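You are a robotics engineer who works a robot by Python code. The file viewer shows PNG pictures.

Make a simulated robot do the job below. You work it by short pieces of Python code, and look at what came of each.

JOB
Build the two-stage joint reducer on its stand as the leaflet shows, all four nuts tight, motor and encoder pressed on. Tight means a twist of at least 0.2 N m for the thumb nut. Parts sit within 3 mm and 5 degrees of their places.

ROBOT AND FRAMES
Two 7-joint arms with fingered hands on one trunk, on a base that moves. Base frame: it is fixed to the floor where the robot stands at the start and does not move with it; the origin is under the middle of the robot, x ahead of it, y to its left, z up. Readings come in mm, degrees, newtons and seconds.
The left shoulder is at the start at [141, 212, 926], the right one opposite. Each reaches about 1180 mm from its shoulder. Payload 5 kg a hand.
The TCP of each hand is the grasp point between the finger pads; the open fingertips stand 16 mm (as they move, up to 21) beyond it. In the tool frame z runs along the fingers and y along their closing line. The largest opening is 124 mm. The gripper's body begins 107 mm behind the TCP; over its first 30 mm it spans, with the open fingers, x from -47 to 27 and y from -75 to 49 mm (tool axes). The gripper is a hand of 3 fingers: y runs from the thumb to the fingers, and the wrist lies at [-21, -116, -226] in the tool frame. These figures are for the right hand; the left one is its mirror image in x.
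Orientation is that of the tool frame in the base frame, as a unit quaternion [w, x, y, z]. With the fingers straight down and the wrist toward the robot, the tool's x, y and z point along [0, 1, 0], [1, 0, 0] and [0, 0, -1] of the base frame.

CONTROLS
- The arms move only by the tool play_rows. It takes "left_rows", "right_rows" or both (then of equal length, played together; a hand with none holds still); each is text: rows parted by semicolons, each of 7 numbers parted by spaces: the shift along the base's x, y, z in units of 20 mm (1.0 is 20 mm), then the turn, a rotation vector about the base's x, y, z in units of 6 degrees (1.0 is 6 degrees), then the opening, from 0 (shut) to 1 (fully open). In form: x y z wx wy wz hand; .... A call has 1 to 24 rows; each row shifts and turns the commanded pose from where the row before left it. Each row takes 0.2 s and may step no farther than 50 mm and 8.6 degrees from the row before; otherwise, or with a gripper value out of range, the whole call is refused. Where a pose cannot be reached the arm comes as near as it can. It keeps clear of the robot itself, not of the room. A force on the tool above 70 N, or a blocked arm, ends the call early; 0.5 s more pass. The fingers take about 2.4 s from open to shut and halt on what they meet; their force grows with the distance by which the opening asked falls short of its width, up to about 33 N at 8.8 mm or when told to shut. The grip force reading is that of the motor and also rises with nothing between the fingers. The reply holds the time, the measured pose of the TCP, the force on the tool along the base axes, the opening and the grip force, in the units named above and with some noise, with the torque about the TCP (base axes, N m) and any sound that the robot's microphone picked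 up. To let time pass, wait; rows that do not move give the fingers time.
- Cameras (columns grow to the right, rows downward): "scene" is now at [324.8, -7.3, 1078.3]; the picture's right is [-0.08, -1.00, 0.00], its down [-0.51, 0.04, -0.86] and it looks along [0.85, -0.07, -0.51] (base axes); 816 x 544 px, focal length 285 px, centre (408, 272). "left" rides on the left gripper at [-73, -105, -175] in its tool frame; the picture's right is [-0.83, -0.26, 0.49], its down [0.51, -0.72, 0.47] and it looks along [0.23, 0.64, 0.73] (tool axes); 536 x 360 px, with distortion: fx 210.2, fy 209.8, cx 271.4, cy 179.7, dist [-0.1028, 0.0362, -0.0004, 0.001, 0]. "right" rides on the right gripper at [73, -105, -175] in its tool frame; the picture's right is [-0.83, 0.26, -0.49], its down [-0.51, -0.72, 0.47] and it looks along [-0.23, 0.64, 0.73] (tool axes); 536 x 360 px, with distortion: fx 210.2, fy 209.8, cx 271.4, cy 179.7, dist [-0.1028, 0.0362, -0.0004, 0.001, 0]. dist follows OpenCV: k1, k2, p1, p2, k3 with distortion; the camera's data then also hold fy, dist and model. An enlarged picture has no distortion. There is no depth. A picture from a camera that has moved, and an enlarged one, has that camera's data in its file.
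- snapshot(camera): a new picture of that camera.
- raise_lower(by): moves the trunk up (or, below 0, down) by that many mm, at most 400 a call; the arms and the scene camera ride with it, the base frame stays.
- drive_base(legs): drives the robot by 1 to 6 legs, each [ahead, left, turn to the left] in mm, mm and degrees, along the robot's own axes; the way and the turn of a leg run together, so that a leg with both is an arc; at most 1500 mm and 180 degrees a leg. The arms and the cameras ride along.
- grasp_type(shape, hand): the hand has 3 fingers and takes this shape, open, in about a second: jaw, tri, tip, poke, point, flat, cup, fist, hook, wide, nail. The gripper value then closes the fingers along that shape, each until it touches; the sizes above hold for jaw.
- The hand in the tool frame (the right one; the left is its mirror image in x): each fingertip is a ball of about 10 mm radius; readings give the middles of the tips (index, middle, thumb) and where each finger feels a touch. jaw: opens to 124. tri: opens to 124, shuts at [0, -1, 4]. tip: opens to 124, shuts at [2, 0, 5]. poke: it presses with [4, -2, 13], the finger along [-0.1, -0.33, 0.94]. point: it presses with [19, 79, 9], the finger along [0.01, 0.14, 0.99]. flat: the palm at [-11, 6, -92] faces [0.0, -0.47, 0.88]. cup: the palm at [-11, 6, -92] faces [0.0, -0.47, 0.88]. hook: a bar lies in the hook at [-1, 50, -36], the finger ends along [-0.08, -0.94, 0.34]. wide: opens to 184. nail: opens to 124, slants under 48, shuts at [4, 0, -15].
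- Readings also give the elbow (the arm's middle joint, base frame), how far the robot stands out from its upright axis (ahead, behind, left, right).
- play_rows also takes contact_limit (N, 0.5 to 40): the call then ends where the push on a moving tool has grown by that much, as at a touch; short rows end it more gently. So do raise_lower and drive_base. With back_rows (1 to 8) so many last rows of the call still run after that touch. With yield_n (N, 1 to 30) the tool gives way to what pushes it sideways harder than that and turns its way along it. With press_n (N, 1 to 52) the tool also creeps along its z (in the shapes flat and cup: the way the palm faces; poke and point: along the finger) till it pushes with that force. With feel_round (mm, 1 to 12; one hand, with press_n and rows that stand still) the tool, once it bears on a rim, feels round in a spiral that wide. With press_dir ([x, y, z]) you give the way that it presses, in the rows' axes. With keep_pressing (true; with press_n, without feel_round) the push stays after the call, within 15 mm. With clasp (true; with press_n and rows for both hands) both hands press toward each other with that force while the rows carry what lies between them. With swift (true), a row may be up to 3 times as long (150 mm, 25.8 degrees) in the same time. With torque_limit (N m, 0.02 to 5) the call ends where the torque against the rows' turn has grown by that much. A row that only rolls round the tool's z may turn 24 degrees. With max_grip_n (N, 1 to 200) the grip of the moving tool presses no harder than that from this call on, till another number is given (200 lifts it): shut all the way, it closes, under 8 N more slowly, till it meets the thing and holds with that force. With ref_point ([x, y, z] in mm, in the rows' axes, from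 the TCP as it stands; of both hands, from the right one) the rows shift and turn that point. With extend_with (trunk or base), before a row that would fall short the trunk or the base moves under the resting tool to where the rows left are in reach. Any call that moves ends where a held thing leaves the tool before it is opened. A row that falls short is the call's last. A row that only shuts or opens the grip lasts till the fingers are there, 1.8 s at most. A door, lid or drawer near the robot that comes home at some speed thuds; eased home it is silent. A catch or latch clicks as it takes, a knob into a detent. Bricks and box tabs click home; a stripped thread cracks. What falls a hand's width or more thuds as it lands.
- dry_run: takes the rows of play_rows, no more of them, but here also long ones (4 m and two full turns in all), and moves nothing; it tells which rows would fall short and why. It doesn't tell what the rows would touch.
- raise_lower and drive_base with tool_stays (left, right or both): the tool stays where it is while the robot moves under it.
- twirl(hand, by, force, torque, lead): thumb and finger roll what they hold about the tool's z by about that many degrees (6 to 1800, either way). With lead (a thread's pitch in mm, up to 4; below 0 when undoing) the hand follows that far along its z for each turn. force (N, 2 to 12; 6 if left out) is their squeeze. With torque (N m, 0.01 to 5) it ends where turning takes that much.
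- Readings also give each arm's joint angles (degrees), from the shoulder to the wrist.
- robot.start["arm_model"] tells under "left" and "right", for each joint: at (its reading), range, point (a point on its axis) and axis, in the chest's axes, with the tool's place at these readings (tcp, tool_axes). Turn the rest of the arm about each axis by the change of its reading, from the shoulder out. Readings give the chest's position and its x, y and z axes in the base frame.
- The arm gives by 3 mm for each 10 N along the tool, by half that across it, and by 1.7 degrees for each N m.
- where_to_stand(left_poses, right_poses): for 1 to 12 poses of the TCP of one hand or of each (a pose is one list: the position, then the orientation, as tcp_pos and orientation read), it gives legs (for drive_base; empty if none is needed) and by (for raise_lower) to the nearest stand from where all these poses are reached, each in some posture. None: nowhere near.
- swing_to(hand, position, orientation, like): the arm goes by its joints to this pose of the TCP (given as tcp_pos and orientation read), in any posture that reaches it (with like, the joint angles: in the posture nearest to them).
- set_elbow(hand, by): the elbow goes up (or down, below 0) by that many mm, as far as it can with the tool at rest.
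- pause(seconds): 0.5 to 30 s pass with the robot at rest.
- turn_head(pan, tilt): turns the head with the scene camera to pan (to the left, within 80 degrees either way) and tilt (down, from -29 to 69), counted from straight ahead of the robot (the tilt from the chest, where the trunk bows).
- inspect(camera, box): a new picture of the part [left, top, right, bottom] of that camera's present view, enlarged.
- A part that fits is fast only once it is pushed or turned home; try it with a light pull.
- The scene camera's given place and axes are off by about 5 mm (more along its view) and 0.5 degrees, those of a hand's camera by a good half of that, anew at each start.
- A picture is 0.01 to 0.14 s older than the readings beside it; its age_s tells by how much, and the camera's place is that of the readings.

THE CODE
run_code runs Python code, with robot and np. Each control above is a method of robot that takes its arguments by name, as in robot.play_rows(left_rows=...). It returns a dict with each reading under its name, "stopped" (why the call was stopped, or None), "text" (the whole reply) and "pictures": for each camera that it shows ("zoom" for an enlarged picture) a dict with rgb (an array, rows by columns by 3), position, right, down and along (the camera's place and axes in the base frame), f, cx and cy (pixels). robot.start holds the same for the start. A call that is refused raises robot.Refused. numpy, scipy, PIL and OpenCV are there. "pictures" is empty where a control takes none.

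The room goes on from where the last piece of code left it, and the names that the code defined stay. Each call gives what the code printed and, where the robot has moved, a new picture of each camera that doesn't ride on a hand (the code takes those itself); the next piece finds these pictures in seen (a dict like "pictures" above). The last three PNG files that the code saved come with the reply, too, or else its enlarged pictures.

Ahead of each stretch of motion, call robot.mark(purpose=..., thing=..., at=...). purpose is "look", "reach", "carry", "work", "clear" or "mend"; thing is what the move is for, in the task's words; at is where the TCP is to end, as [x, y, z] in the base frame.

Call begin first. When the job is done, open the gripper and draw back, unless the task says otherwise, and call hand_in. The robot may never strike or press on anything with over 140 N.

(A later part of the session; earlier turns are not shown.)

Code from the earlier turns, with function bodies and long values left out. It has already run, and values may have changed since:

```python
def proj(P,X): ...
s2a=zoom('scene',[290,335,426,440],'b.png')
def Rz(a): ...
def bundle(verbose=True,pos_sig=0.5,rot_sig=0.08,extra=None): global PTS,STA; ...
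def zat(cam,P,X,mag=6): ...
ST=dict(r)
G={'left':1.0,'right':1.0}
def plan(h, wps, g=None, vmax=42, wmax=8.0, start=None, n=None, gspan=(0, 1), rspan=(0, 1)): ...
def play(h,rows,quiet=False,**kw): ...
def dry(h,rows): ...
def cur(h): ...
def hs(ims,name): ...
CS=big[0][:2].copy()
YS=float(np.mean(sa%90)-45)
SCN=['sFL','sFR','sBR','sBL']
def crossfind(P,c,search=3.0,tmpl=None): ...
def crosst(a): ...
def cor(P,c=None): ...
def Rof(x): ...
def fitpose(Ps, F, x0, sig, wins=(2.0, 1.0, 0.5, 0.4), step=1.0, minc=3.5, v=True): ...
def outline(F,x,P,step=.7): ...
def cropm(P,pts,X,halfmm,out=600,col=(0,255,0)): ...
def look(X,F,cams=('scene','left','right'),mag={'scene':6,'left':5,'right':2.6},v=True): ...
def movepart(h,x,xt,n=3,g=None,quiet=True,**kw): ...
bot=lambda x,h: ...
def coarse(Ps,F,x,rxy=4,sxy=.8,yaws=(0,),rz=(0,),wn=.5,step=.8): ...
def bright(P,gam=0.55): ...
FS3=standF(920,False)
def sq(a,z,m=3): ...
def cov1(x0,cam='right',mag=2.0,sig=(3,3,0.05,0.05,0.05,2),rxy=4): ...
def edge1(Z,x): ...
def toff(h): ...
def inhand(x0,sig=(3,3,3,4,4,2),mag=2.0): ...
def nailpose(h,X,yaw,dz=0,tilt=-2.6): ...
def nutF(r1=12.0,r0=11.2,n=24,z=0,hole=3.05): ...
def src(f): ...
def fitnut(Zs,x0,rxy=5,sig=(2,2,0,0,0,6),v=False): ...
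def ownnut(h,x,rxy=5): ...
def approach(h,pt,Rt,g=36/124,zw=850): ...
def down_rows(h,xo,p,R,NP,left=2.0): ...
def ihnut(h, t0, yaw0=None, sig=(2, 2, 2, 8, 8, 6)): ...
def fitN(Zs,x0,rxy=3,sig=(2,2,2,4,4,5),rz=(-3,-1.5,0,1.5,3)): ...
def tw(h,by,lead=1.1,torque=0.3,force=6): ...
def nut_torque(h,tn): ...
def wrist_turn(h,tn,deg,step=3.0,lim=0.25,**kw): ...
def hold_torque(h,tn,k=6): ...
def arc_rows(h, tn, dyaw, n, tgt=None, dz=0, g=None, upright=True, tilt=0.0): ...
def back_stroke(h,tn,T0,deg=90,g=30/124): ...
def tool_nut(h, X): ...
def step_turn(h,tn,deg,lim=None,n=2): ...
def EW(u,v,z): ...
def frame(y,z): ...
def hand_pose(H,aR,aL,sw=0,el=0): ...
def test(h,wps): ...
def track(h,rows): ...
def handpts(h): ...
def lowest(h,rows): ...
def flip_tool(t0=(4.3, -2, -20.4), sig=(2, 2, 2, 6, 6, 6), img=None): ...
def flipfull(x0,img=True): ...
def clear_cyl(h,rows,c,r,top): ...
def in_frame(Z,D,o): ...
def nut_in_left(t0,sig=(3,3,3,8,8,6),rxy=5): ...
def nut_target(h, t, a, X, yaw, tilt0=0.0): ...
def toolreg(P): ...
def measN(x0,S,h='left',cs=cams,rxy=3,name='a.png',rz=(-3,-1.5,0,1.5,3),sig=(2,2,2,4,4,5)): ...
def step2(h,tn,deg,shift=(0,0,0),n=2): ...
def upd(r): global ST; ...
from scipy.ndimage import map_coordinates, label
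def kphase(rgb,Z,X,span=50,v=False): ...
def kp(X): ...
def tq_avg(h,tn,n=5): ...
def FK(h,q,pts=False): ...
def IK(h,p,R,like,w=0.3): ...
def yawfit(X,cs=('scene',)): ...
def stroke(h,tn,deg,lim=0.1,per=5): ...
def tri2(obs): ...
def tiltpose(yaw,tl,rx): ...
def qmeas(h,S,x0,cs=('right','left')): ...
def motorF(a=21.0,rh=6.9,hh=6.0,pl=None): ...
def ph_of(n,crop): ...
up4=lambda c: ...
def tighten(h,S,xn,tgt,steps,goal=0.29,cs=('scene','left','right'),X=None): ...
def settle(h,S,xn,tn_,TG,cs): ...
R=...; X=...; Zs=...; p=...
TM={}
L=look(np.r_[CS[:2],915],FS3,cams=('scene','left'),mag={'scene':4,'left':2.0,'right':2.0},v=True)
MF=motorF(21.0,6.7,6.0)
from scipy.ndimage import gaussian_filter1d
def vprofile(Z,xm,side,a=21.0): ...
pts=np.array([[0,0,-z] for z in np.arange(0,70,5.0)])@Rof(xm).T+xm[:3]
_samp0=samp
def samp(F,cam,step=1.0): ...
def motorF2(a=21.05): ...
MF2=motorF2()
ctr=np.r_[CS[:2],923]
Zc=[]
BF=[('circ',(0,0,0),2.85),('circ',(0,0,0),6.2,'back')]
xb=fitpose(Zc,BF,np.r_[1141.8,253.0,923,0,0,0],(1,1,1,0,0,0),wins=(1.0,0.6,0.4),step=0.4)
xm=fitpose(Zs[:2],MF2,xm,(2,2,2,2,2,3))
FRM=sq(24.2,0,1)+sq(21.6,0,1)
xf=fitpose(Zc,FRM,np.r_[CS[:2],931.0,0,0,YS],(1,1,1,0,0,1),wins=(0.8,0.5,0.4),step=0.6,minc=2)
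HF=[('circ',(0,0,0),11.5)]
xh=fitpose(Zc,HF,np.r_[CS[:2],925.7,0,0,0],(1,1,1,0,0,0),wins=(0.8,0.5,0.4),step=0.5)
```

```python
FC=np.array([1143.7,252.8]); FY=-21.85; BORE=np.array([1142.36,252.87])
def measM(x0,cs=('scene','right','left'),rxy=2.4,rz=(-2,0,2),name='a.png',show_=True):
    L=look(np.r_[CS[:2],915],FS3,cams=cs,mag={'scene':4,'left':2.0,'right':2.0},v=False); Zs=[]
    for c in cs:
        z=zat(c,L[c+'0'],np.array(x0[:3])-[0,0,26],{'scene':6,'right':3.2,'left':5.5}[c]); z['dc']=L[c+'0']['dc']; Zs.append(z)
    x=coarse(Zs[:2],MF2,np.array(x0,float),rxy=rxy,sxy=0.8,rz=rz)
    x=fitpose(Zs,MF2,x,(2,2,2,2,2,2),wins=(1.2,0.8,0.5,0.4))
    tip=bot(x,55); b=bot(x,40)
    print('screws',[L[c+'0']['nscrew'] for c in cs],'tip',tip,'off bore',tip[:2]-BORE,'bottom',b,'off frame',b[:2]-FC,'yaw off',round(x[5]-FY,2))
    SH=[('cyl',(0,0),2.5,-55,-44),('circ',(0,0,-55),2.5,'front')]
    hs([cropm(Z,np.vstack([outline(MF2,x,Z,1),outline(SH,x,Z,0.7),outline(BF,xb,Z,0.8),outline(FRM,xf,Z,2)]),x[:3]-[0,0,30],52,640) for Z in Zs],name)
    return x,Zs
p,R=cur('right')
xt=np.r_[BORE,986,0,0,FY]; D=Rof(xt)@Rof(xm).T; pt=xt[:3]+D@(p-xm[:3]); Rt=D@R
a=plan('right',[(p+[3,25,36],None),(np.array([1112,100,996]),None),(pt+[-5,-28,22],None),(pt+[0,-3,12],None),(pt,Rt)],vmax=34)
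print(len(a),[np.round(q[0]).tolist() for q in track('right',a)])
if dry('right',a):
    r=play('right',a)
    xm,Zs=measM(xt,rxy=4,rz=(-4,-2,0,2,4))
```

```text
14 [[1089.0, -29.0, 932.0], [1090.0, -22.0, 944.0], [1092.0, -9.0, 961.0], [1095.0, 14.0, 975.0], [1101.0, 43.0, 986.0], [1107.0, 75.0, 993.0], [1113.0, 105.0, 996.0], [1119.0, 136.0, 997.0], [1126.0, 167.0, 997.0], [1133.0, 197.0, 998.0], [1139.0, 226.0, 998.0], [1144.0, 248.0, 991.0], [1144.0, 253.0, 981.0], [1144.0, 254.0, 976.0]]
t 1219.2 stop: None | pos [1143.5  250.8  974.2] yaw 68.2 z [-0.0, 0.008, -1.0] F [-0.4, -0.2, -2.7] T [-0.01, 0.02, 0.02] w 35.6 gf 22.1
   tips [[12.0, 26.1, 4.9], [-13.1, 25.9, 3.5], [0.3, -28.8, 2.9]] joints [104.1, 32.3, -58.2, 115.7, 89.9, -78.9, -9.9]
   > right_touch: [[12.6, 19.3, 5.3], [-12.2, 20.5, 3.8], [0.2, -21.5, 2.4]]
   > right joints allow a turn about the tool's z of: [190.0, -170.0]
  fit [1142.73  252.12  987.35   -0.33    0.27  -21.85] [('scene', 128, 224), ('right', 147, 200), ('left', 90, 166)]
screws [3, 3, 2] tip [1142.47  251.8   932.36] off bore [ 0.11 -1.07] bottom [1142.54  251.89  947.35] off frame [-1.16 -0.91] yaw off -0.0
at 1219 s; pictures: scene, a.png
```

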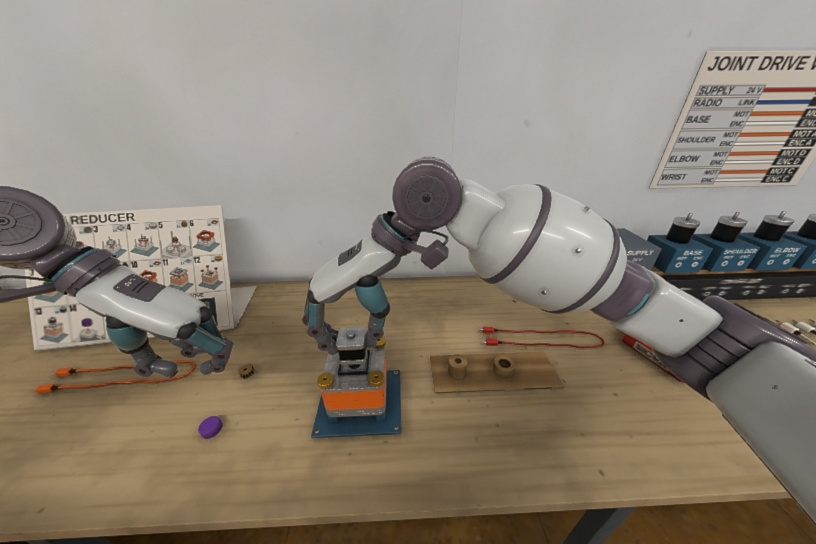

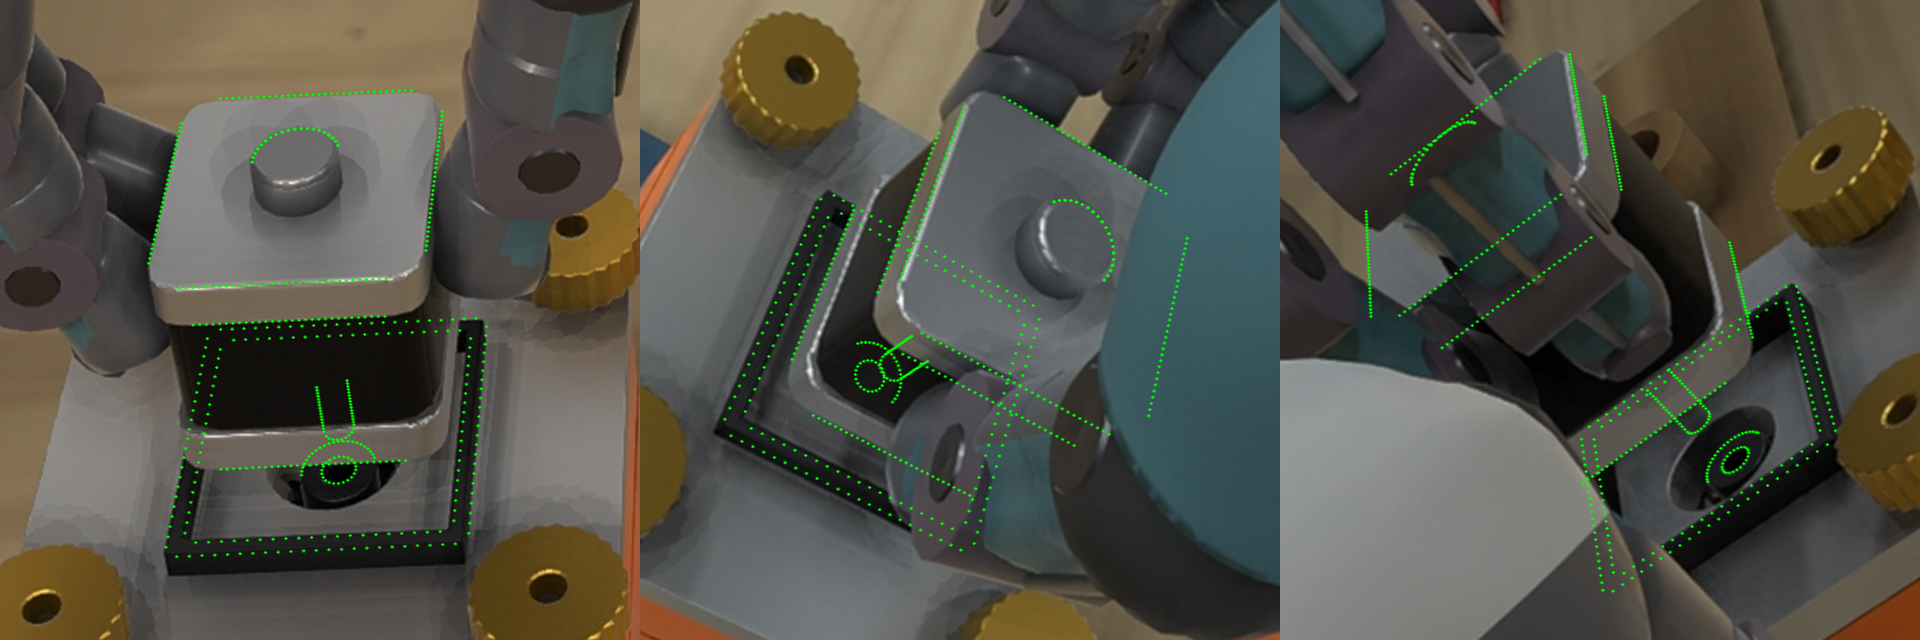

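```python
xt=np.r_[BORE+[0.15,0],980.2,0,0,FY]
r=movepart('right',xm,xt,n=3)
xm,Zs=measM(xt,rxy=1.6,rz=(-1.5,0,1.5))
SH=[('cyl',(0,0),2.5,-55,-44),('circ',(0,0,-55),2.5,'front')]
hs([cropm(bright(Zs[2]),None,bot(xm,55),20,600),cropm(bright(Zs[2]),np.vstack([outline(SH,xm,Zs[2],0.7),outline(BF,xb,Zs[2],0.8)]),bot(xm,55),20,600)],'b.png'); print(ST['right_ft_force'])
```

```text
fit [1141.48  253.47  981.11   -0.12   -0.14  -22.23] [('scene', 123, 225), ('right', 147, 210), ('left', 76, 166)]
screws [3, 3, 2] tip [1141.62  253.35  926.11] off bore [-0.74  0.48] bottom [1141.58  253.39  941.11] off frame [-2.12  0.59] yaw off -0.38
[-0.8, 0.3, -2.9]
at 1220 s; pictures: scene, a.png, b.png
```

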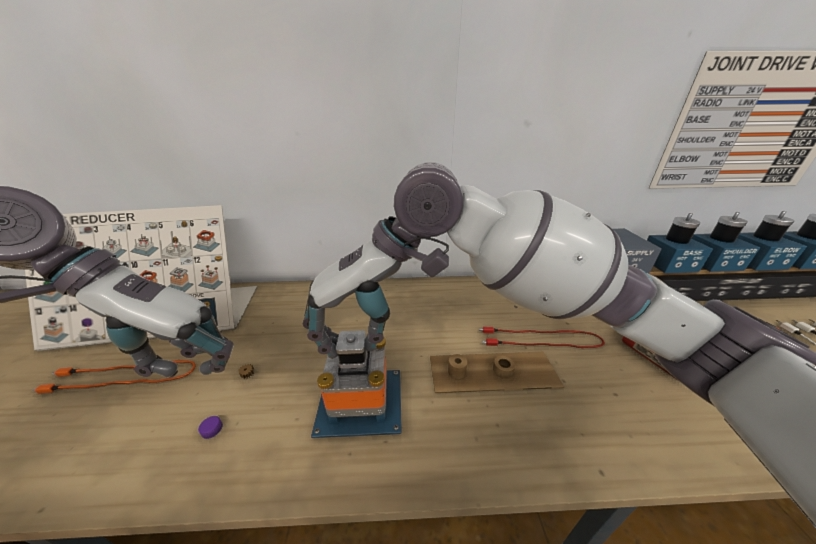

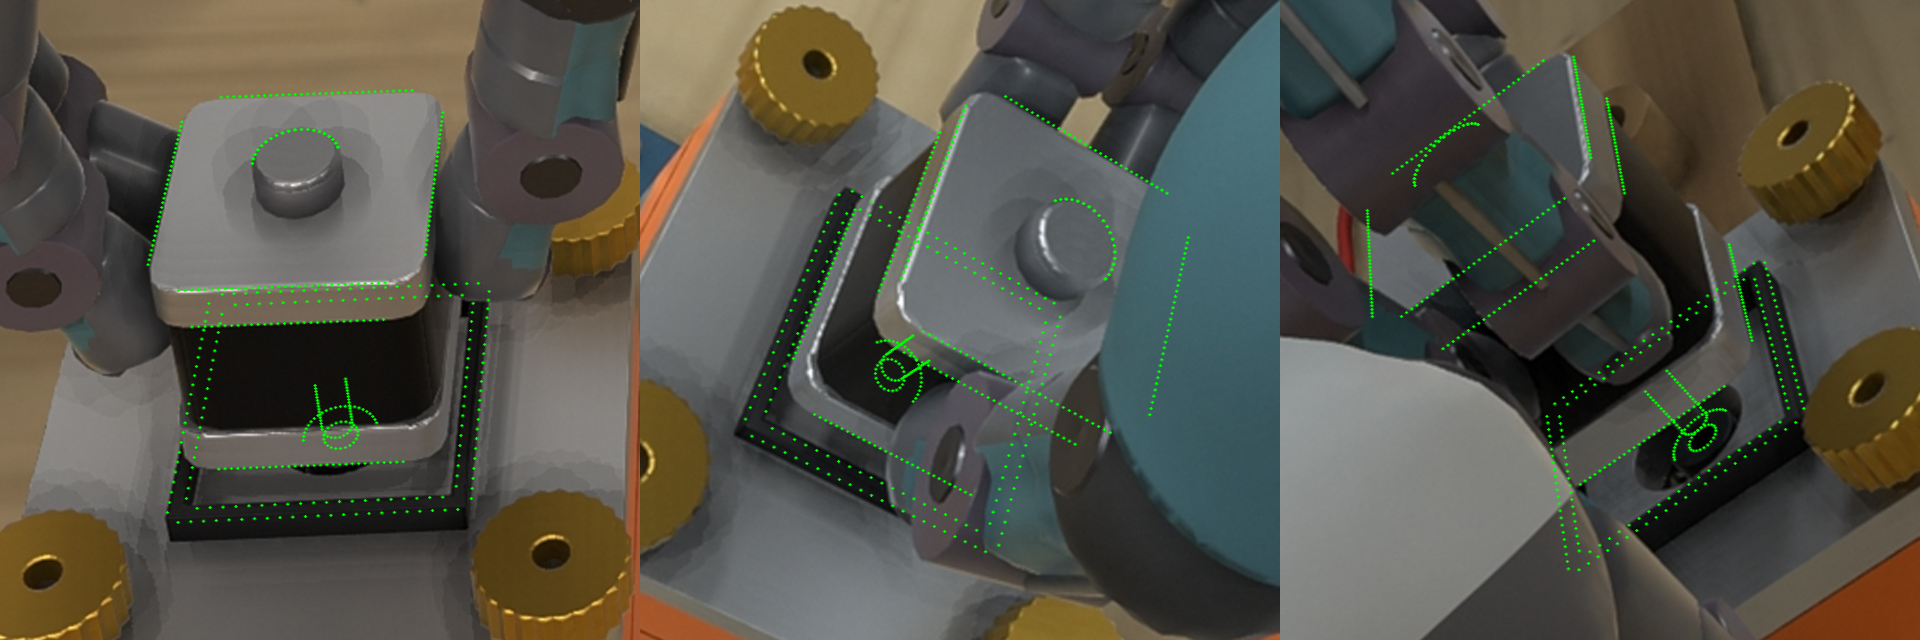

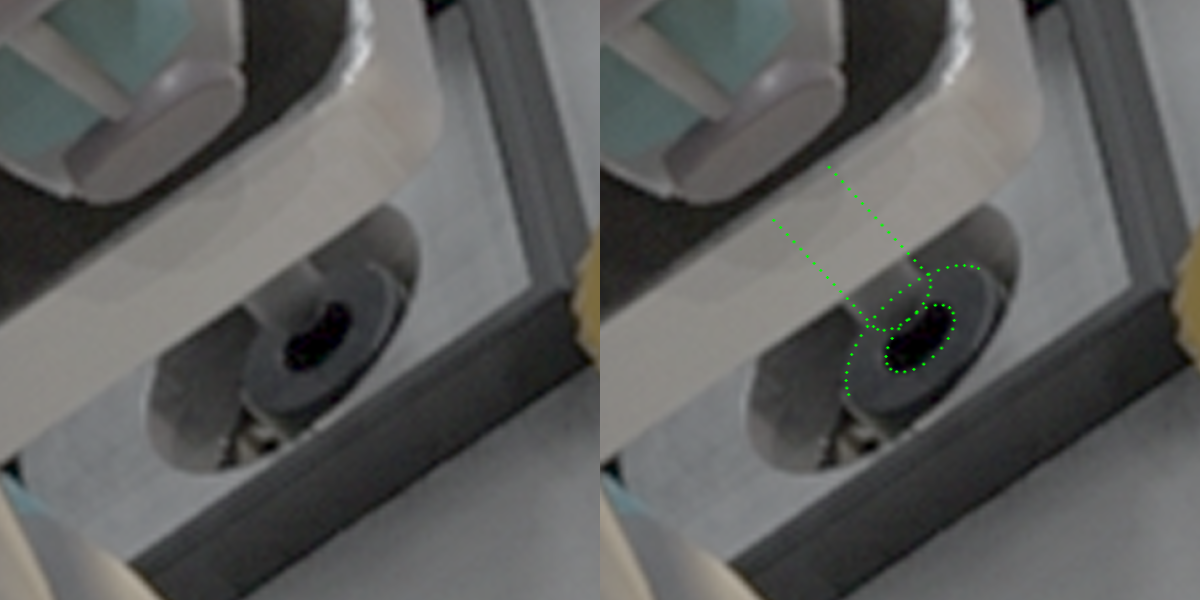

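```python
g=G['right']
r=play('right',[[0.7/20,-0.4/20,-1.5/20,0,0,0.35/6,g],[0,0,-2.2/20,0,0,0,g],[0,0,-2.2/20,0,0,0,g],[0,0,-2.0/20,0,0,0,g]],contact_limit=3)
xm,Zs=measM(np.r_[BORE,973.5,0,0,FY],rxy=1.6,rz=(-1.5,0,1.5,3,4.5))
```

```text
t 1221.4 stop: None | pos [1142.9  252.7  961. ] yaw 68.4 z [0.006, 0.011, -1.0] F [-0.5, 0.7, -3.3] T [0.05, 0.01, 0.03] w 34.0 gf 22.3
   tips [[12.0, 26.1, 4.9], [-13.1, 25.9, 3.5], [0.3, -28.8, 2.9]] joints [102.8, 32.5, -58.6, 116.1, 88.8, -77.9, -10.5]
   > right_touch: [[11.8, 18.8, 5.5], [-12.5, 19.3, 3.5], [0.5, -21.3, 3.6]]
   > right joints allow a turn about the tool's z of: [190.0, -170.0]
  fit [1141.71  254.03  973.36   -0.35   -0.5   -21.36] [('scene', 103, 211), ('right', 132, 206), ('left', 66, 114)]
screws [3, 3, 2] tip [1142.19  253.69  918.36] off bore [-0.17  0.82] bottom [1142.06  253.79  933.36] off frame [-1.64  0.99] yaw off 0.49
at 1221 s; pictures: scene, a.png
```

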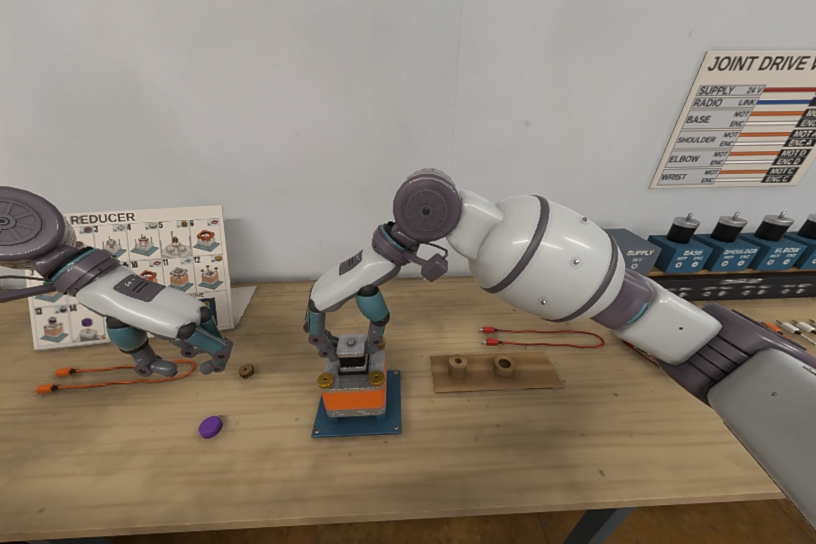

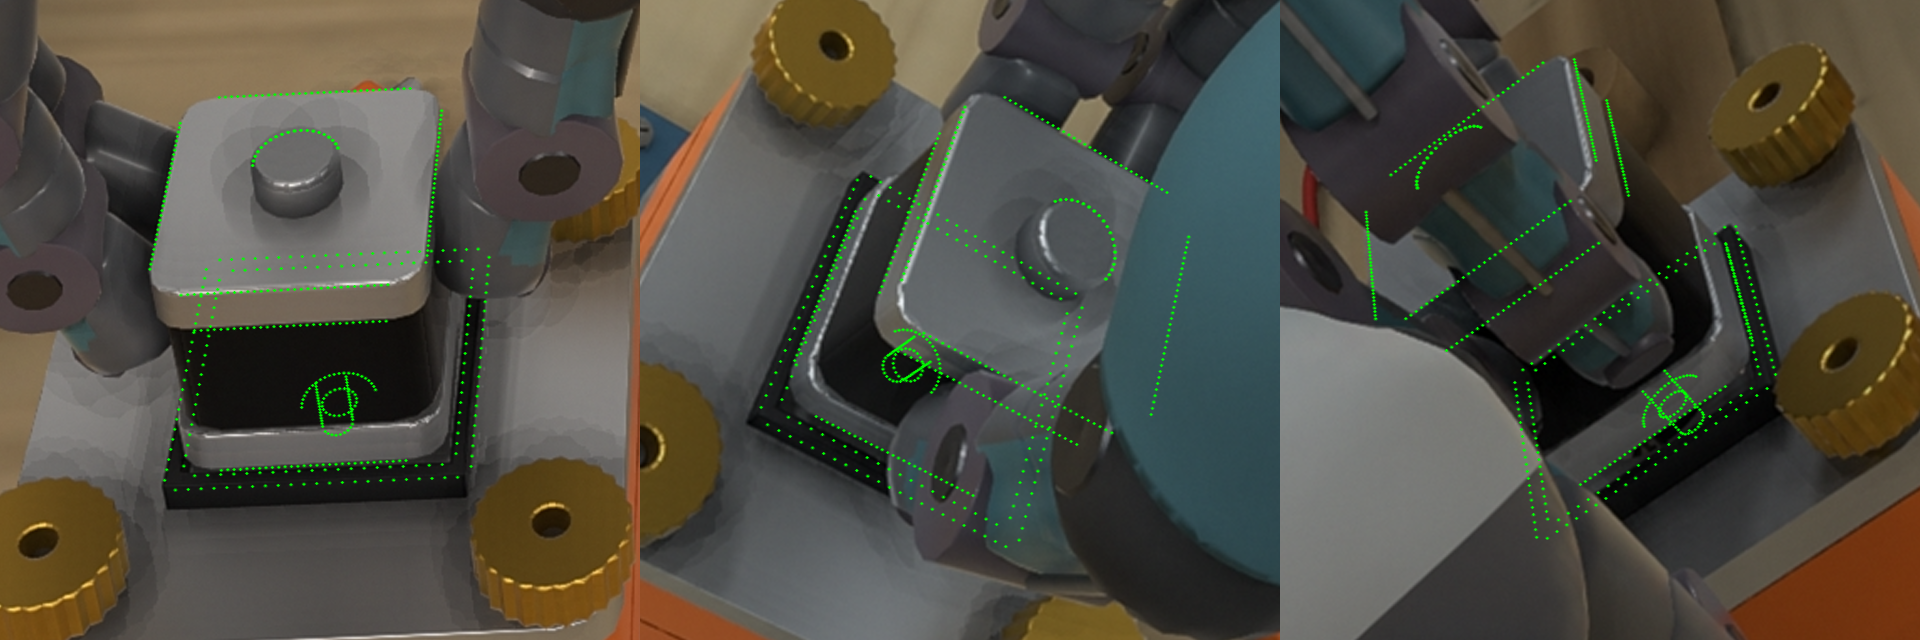

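```python
xt=np.r_[FC+[-0.2,0.05],972.2,0,0,FY]
xs=xm.copy(); xs[3:5]*=0.5
r=movepart('right',xs,xt,n=2)
r=play('right',[[0,0,0,0,0,0,G['right']]]*2,quiet=True); print(ST['right_mean force'])
xm,Zs=measM(xt,rxy=1.6,rz=(-1.5,0,1.5))
```

```text
[-0.37, 0.2, -2.67]
  fit [1143.72  251.98  971.92   -0.09   -0.67  -22.03] [('scene', 142, 221), ('right', 154, 213), ('left', 78, 159)]
screws [3, 3, 2] tip [1144.36  251.89  916.92] off bore [ 2.   -0.98] bottom [1144.18  251.92  931.92] off frame [ 0.48 -0.88] yaw off -0.18
at 1223 s; pictures: scene, a.png
```

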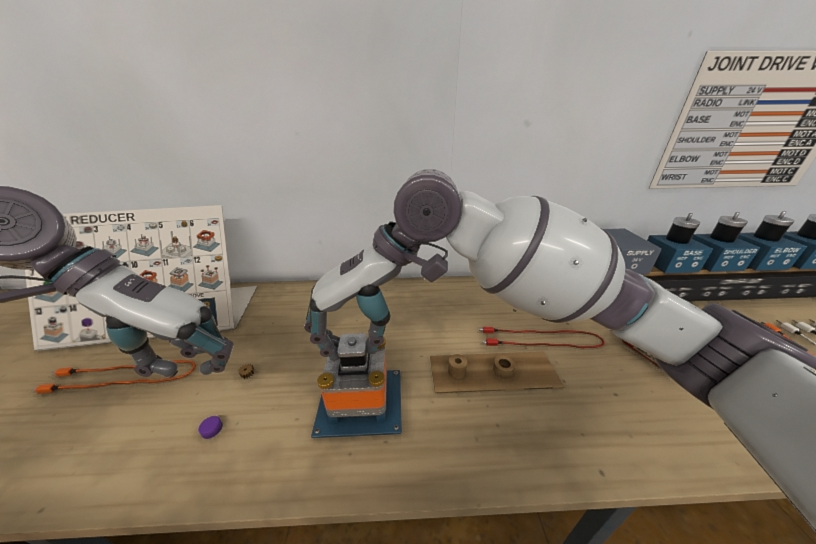

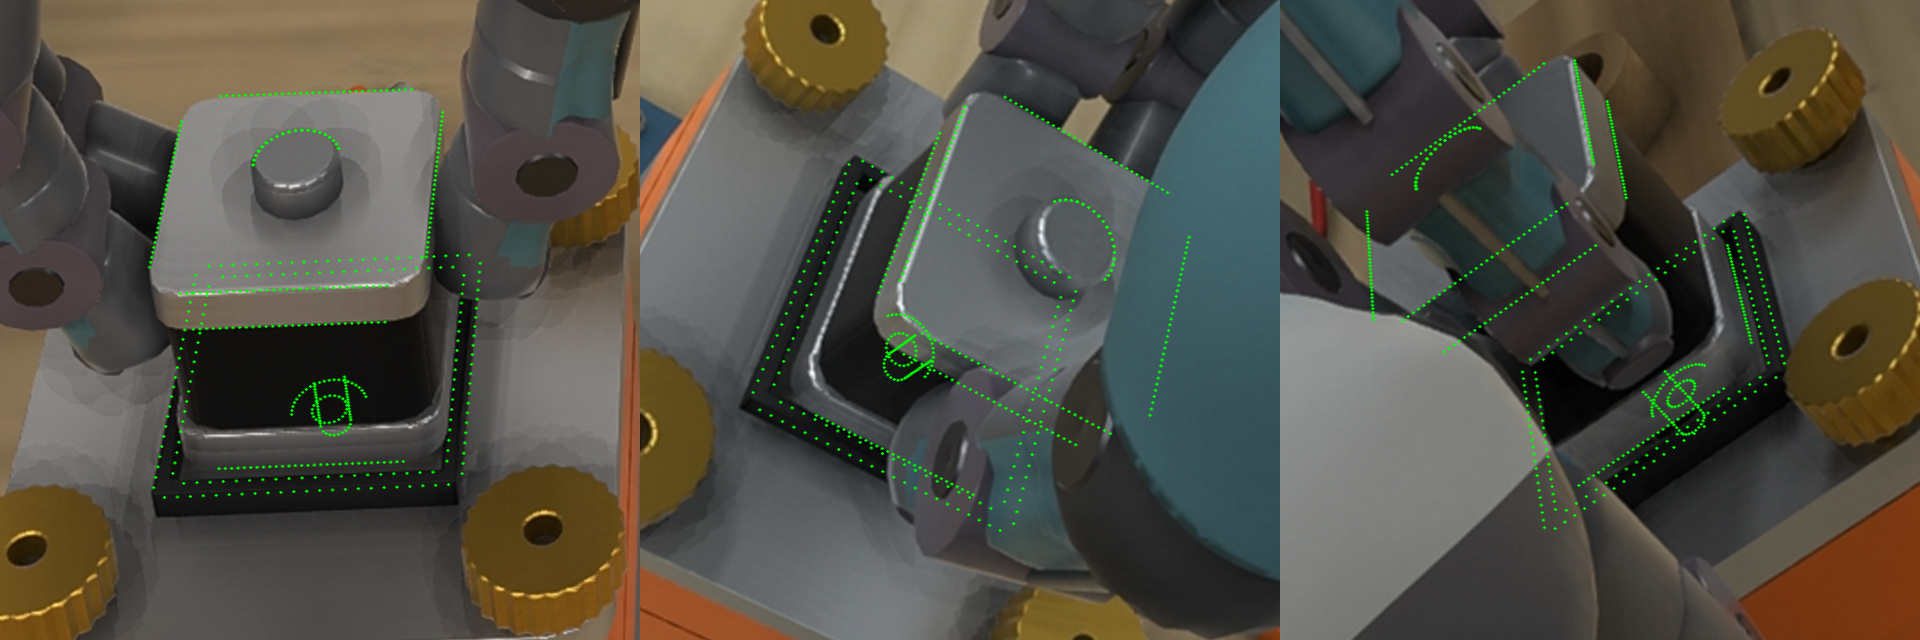

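```python
g=G['right']
r=play('right',[[-0.45/20,0.7/20,-0.2/20,0,0,0.1/6,g],[0,0,-1.5/20,0,0,0,g],[0,0,-2/20,0,0,0,g],[0,0,-2/20,0,0,0,g],[0,0,-2/20,0,0,0,g]],contact_limit=4)
xm,Zs=measM(np.r_[FC,966,0,0,FY],rxy=0.8,rz=(-1.5,0,1.5,3,4.5))
```

```text
t 1224.5 stop: stopped in row 5 (right hand): the force on the tool changed by as much as was asked; the commanded pose now lies on the row's line, as far along as the tool got | pos [1143.6  250.8  954.3] yaw 67.9 z [0.006, 0.011, -1.0] F [0.9, 0.6, -1.6] T [0.02, 0.01, 0.0] w 33.7 gf 21.8
   tips [[12.0, 26.1, 4.9], [-11.2, 26.3, 4.4], [0.3, -28.8, 2.9]] joints [102.2, 32.7, -58.8, 116.1, 88.1, -77.6, -10.4]
   > right_touch: [[11.8, 19.1, 4.9], [-12.1, 19.8, 4.2], [-0.2, -21.1, 3.1]]
   > right joints allow a turn about the tool's z of: [190.0, -170.0]
   > stopped in row 5 (right hand): the force on the tool changed by as much as was asked; the commanded pose now lies on the row's line, as far along as the tool got
  fit [1143.84  252.83  966.25   -1.52   -0.19  -21.81] [('scene', 126, 203), ('right', 101, 202), ('left', 90, 128)]
screws [3, 3, 2] tip [1144.02  251.37  911.27] off bore [ 1.66 -1.5 ] bottom [1143.97  251.77  926.26] off frame [ 0.27 -1.03] yaw off 0.04
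at 1224 s; pictures: scene, a.png
```

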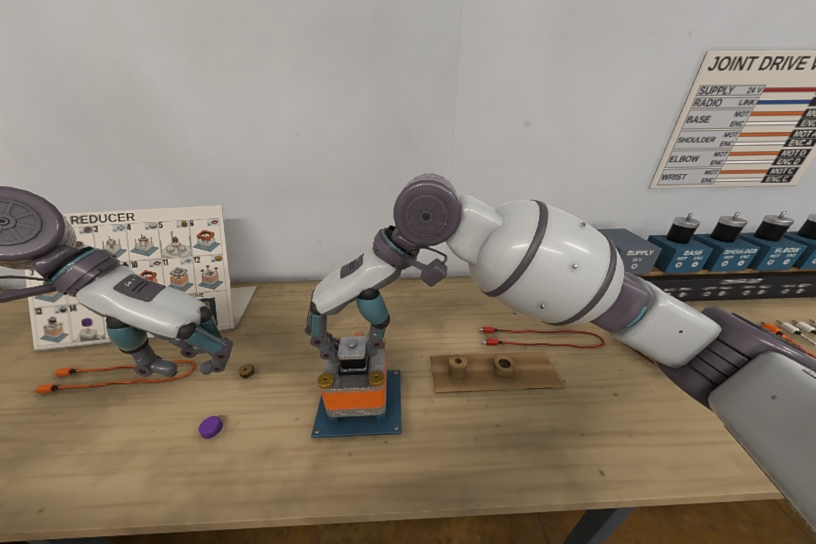

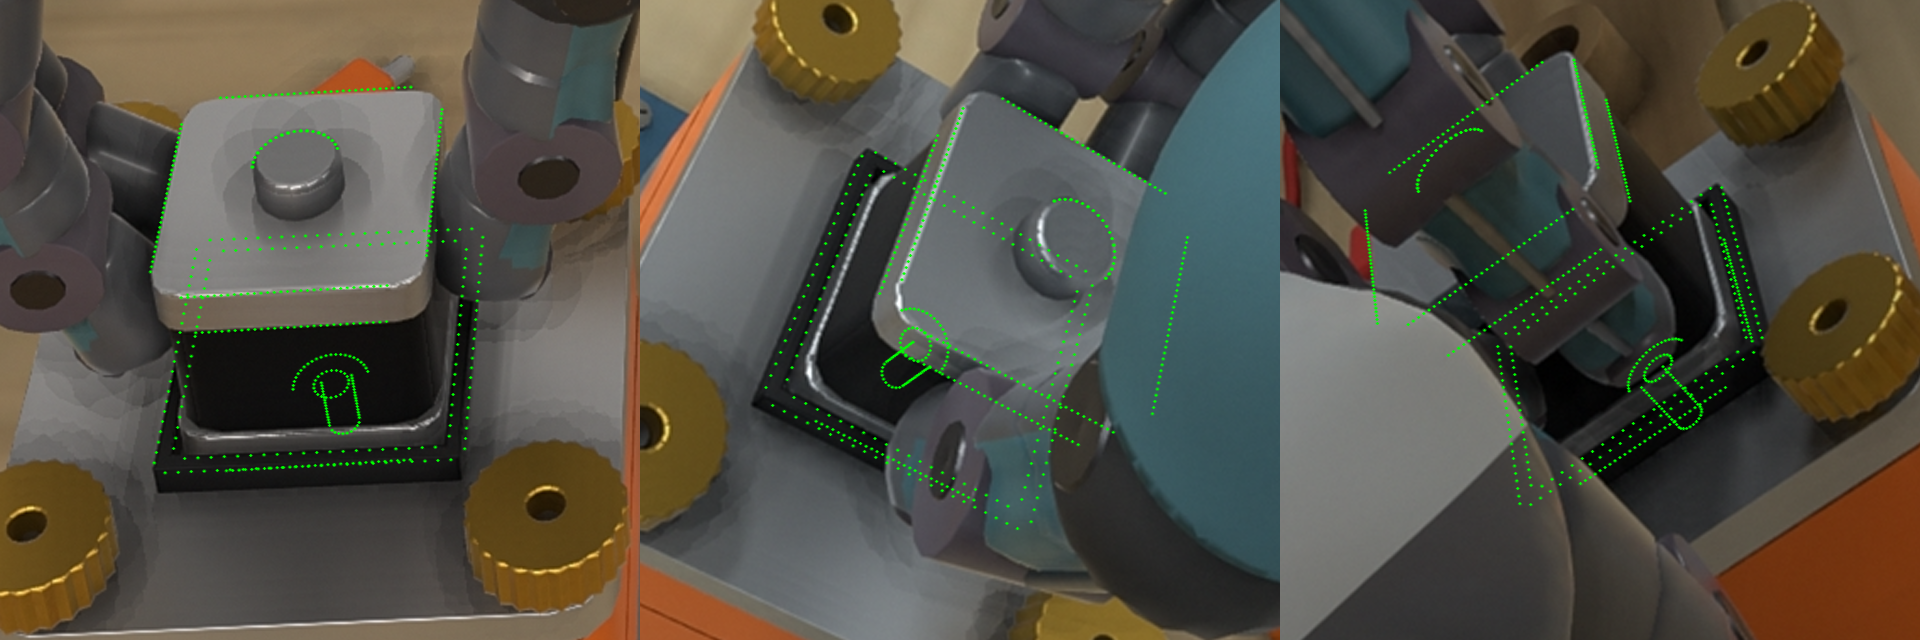

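```python
MF2=motorF(21.0,6.7,6.0)+[('line',Rz(90*k)@np.array([21.05,-15,-8.05]),Rz(90*k)@np.array([21.05,15,-8.05]),Rz(90*k)@np.array([1.,0,0])) for k in range(4)]
xm0,_=measM(np.r_[FC,966,0,0,FY],rxy=0.8,rz=(-1,0,1),name='b.png')
robot.mark(purpose='work',thing='press the motor on',at=[1143.6,251,953])
r=play('right',[[0,0,0,0,0,0,0]]*2,max_grip_n=33,quiet=True); print(ST['right_finger_force'],ST['right_mean force'])
r=play('right',[[0,0,0,0,0,0,0]]*6,press_n=20)
xm,Zs=measM(np.r_[FC,965.5,0,0,FY],rxy=0.8,rz=(-1.5,0,1.5))
```

```text
fit [1143.88  252.79  966.19   -1.13    0.26  -21.77] [('scene', 125, 195), ('right', 64, 162), ('left', 78, 97)]
screws [3, 3, 2] tip [1143.63  251.71  911.2 ] off bore [ 1.27 -1.16] bottom [1143.69  252.    926.2 ] off frame [-0.01 -0.8 ] yaw off 0.08
32.7 [0.12, 0.41, -1.28]
   >> heard : snap
t 1226.5 stop: None | pos [1145.1  251.9  952.1] yaw 67.5 z [0.003, 0.014, -1.0] F [0.7, -0.9, 17.5] T [-0.09, 0.04, -0.04] w 32.1 gf 33.2
   tips [[12.0, 24.6, 4.6], [-11.2, 26.3, 4.4], [0.2, -29.1, 2.7]] joints [101.9, 32.6, -58.8, 115.9, 88.0, -77.4, -10.5]
   > left_mean force: [0.0, -0.13, 0.1]
   > right_mean force: [1.61, -0.53, 11.74]
   > right_touch: [[11.4, 18.5, 4.9], [-11.2, 20.4, 5.1], [0.4, -21.9, 2.9]]
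   > right joints allow a turn about the tool's z of: [190.0, -170.0]
   > heard: snap
  fit [1143.45  252.9   965.56   -1.31    0.79  -21.26] [('scene', 125, 189), ('right', 117, 160), ('left', 28, 91)]
screws [3, 3, 2] tip [1142.69  251.64  910.58] off bore [ 0.33 -1.23] bottom [1142.9   251.99  925.58] off frame [-0.8  -0.81] yaw off 0.59
at 1227 s; pictures: scene, b.png, a.png
```

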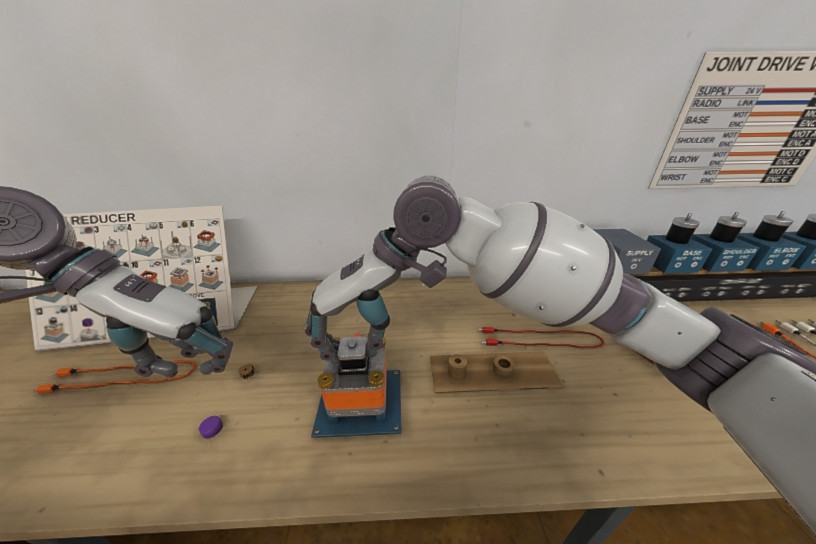

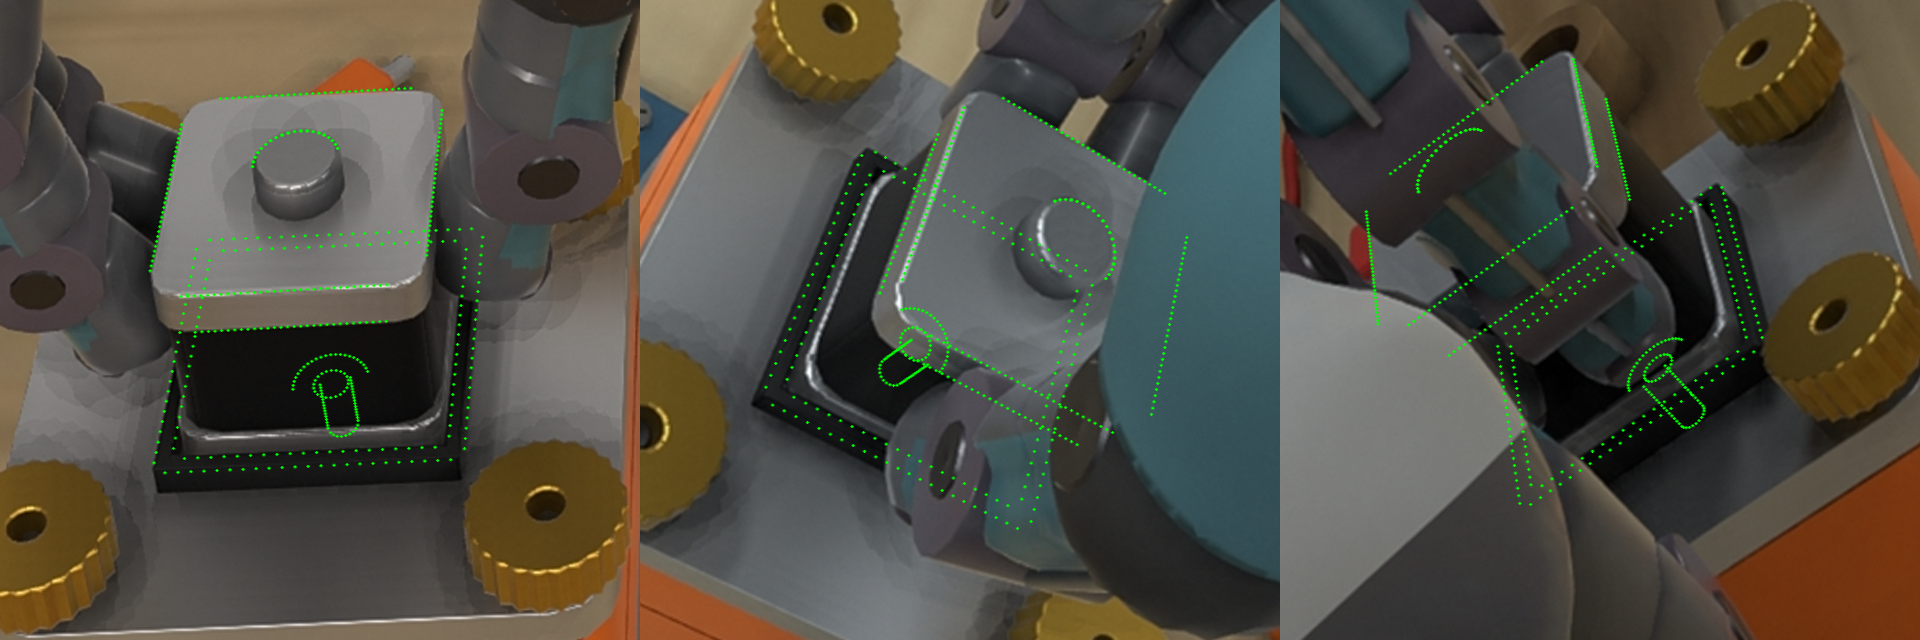

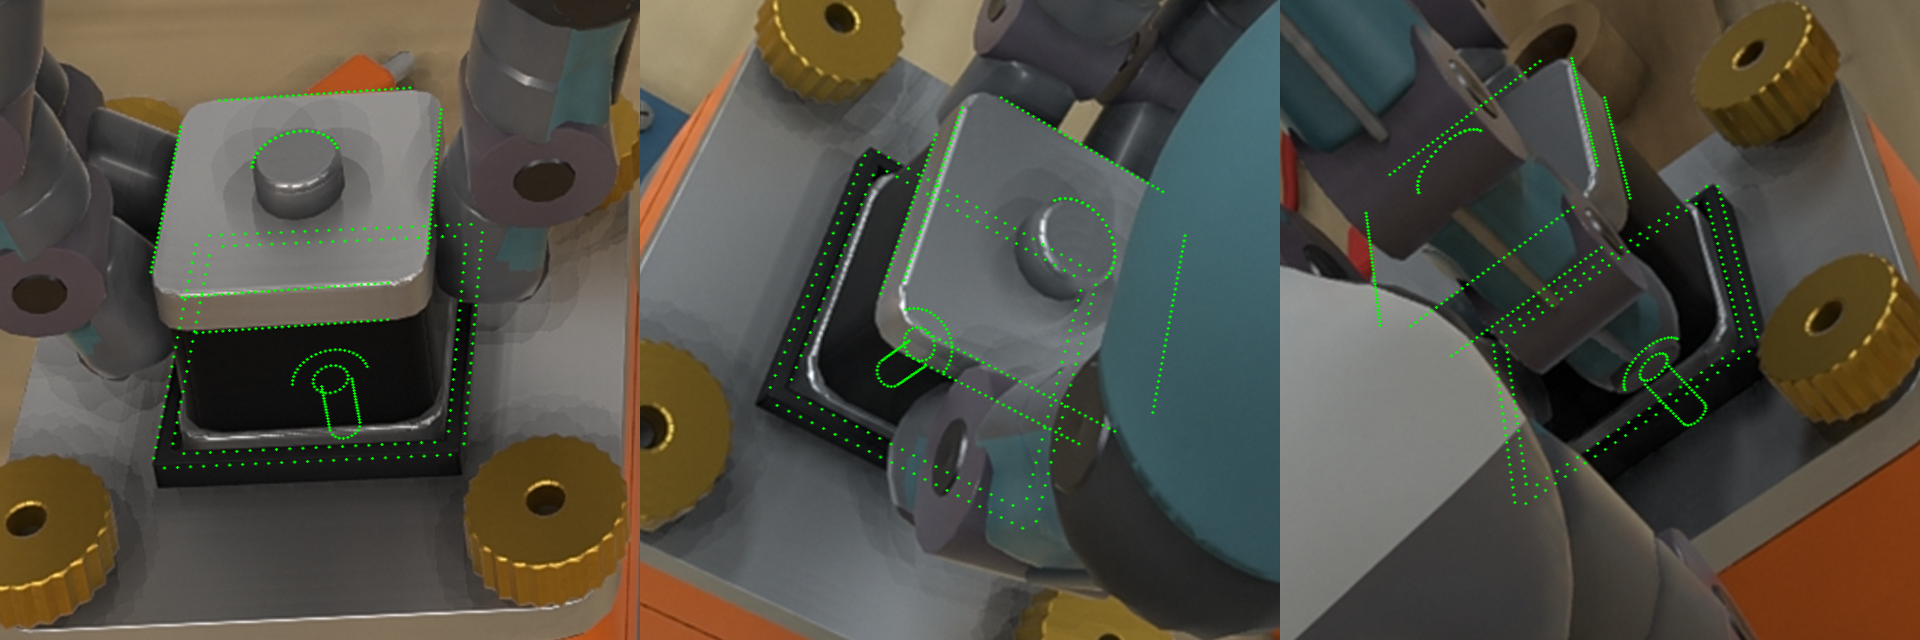

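```python
robot.mark(purpose='work',thing='try the motor with a light pull',at=[1144,251,955])
r=play('right',[[0,0,0,0,0,0,0]]*5,press_n=6,press_dir=[0,0,1])
xm2,Zs=measM(np.r_[FC,965.5,0,0,FY],rxy=0.8,rz=(-1,0,1,2,4))
```

```text
>> heard : pop
t 1227.8 stop: None | pos [1145.6  251.6  961.2] yaw 67.6 z [0.001, 0.014, -1.0] F [-0.3, 0.2, -2.0] T [0.01, -0.01, -0.01] w 31.0 gf 32.5
   tips [[13.2, 26.6, 4.7], [-11.2, 26.3, 4.4], [0.1, -29.3, 4.2]] joints [102.4, 32.5, -58.3, 116.0, 88.6, -78.1, -10.2]
   > left_mean force: [0.12, -0.02, -0.02]
   > right_mean force: [0.21, 0.06, -0.15]
   > right_touch: [[11.7, 19.2, 5.2], [-10.8, 19.4, 4.1], [1.4, -21.8, 2.1]]
   > right joints allow a turn about the tool's z of: [190.0, -170.0]
   > heard: pop
  fit [1144.04  253.19  970.66    0.12    0.23  -21.68] [('scene', 132, 186), ('right', 91, 122), ('left', 70, 94)]
screws [3, 3, 2] tip [1143.83  253.31  915.66] off bore [1.47 0.44] bottom [1143.88  253.28  930.66] off frame [0.18 0.48] yaw off 0.17
at 1228 s; pictures: scene, a.png
```

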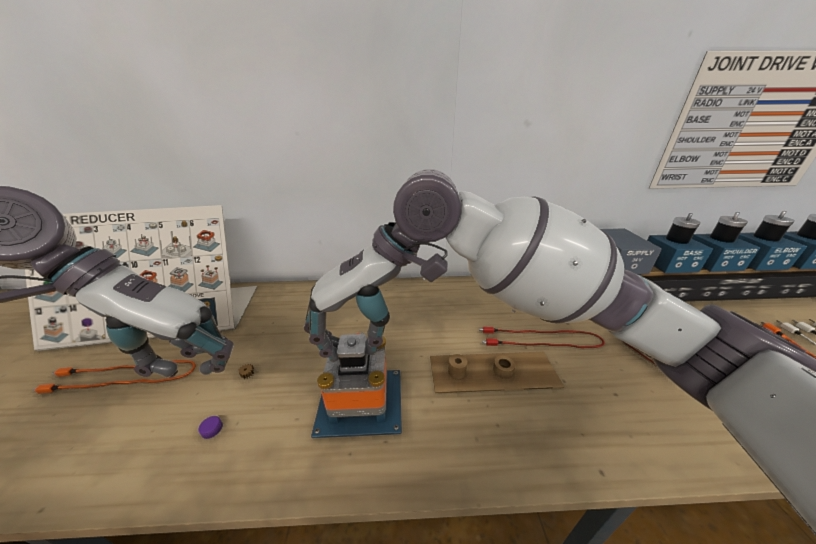

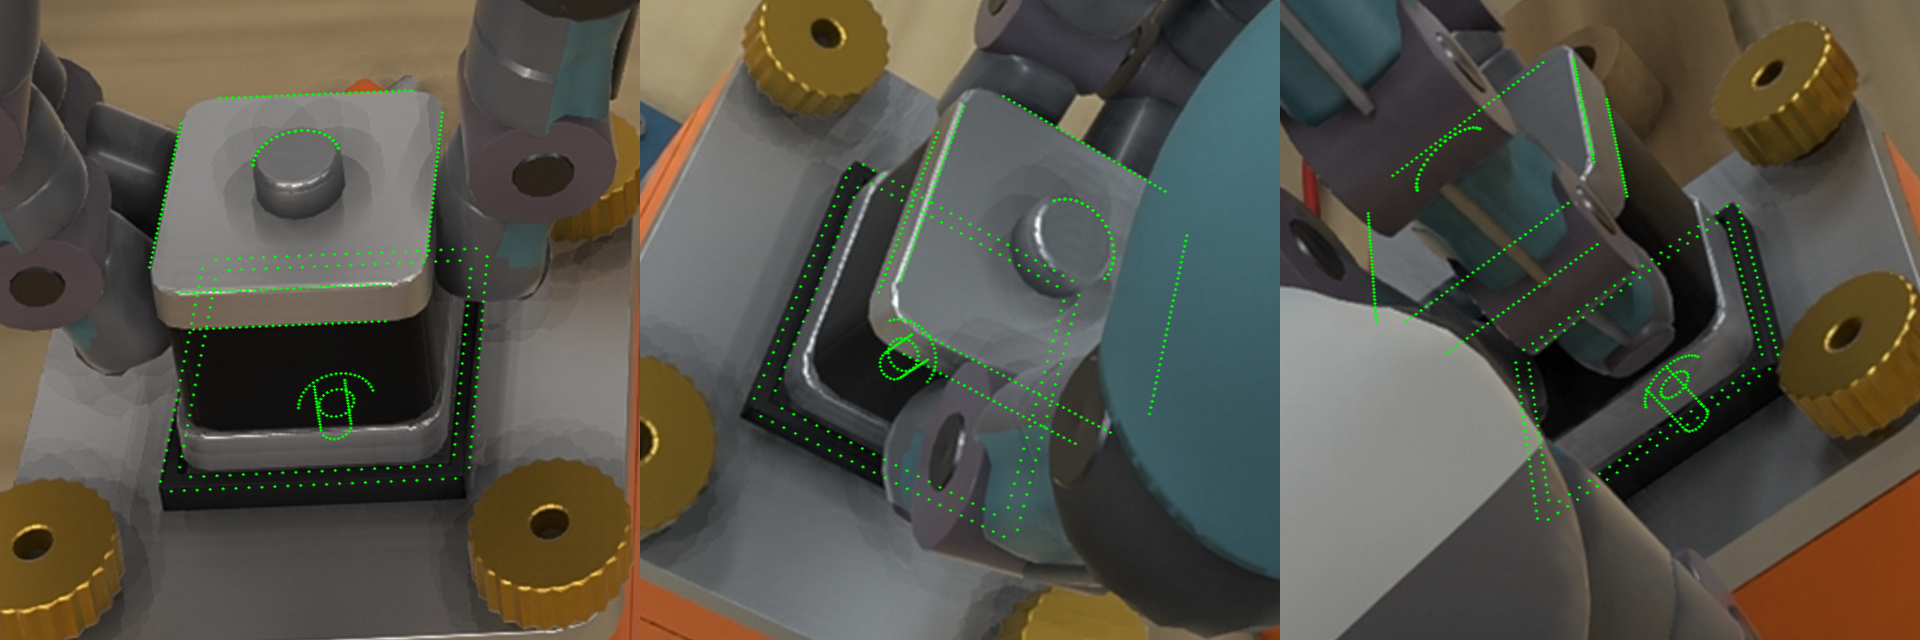

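```python
robot.mark(purpose='mend',thing='lift the motor clear after the pull freed it',at=[1144,251,972])
r=play('right',[[0,0,0.2,0,0,0,0],[0,0,0.25,0,0,0,0],[0,0,0.15,0,0,0,0]])
xm,Zs=measM(np.r_[FC,982.5,0,0,FY],rxy=1.6,rz=(-2,0,2))
Zl=bright(Zs[2])
xb2=fitpose([Zl],BF,np.r_[1143.6,252.9,922.85,0,0,0],(1.5,1.5,0,0,0,0),wins=(1.2,0.6,0.4),step=0.4)
hs([cropm(Zl,None,bot(xm,57),20,600),cropm(Zl,np.vstack([outline(SH,xm,Zl,0.7),outline(BF,xb2,Zl,0.8)]),bot(xm,57),20,600)],'b.png')
```

```text
t 1228.7 stop: None | pos [1144.4  251.   974. ] yaw 67.6 z [0.001, 0.014, -1.0] F [0.0, -0.4, -2.5] T [0.03, -0.02, -0.01] w 31.0 gf 33.4
   tips [[13.2, 26.6, 4.7], [-11.2, 26.3, 4.4], [0.1, -29.3, 4.2]] joints [103.3, 32.2, -57.7, 115.7, 89.5, -78.8, -9.8]
   > right_touch: [[11.7, 19.0, 5.4], [-10.5, 18.2, 4.2], [0.5, -21.8, 3.1]]
   > right joints allow a turn about the tool's z of: [190.0, -170.0]
  fit [1142.48  252.26  985.26   -1.64    0.34  -21.78] [('scene', 119, 188), ('right', 131, 160), ('left', 31, 72)]
screws [3, 3, 2] tip [1142.15  250.69  930.28] off bore [-0.21 -2.18] bottom [1142.24  251.12  945.28] off frame [-1.46 -1.68] yaw off 0.07
  fit [1143.36  252.31  922.85    0.      0.      0.  ] [('left', 67, 89)]
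at 1229 s; pictures: scene, a.png, b.png
```

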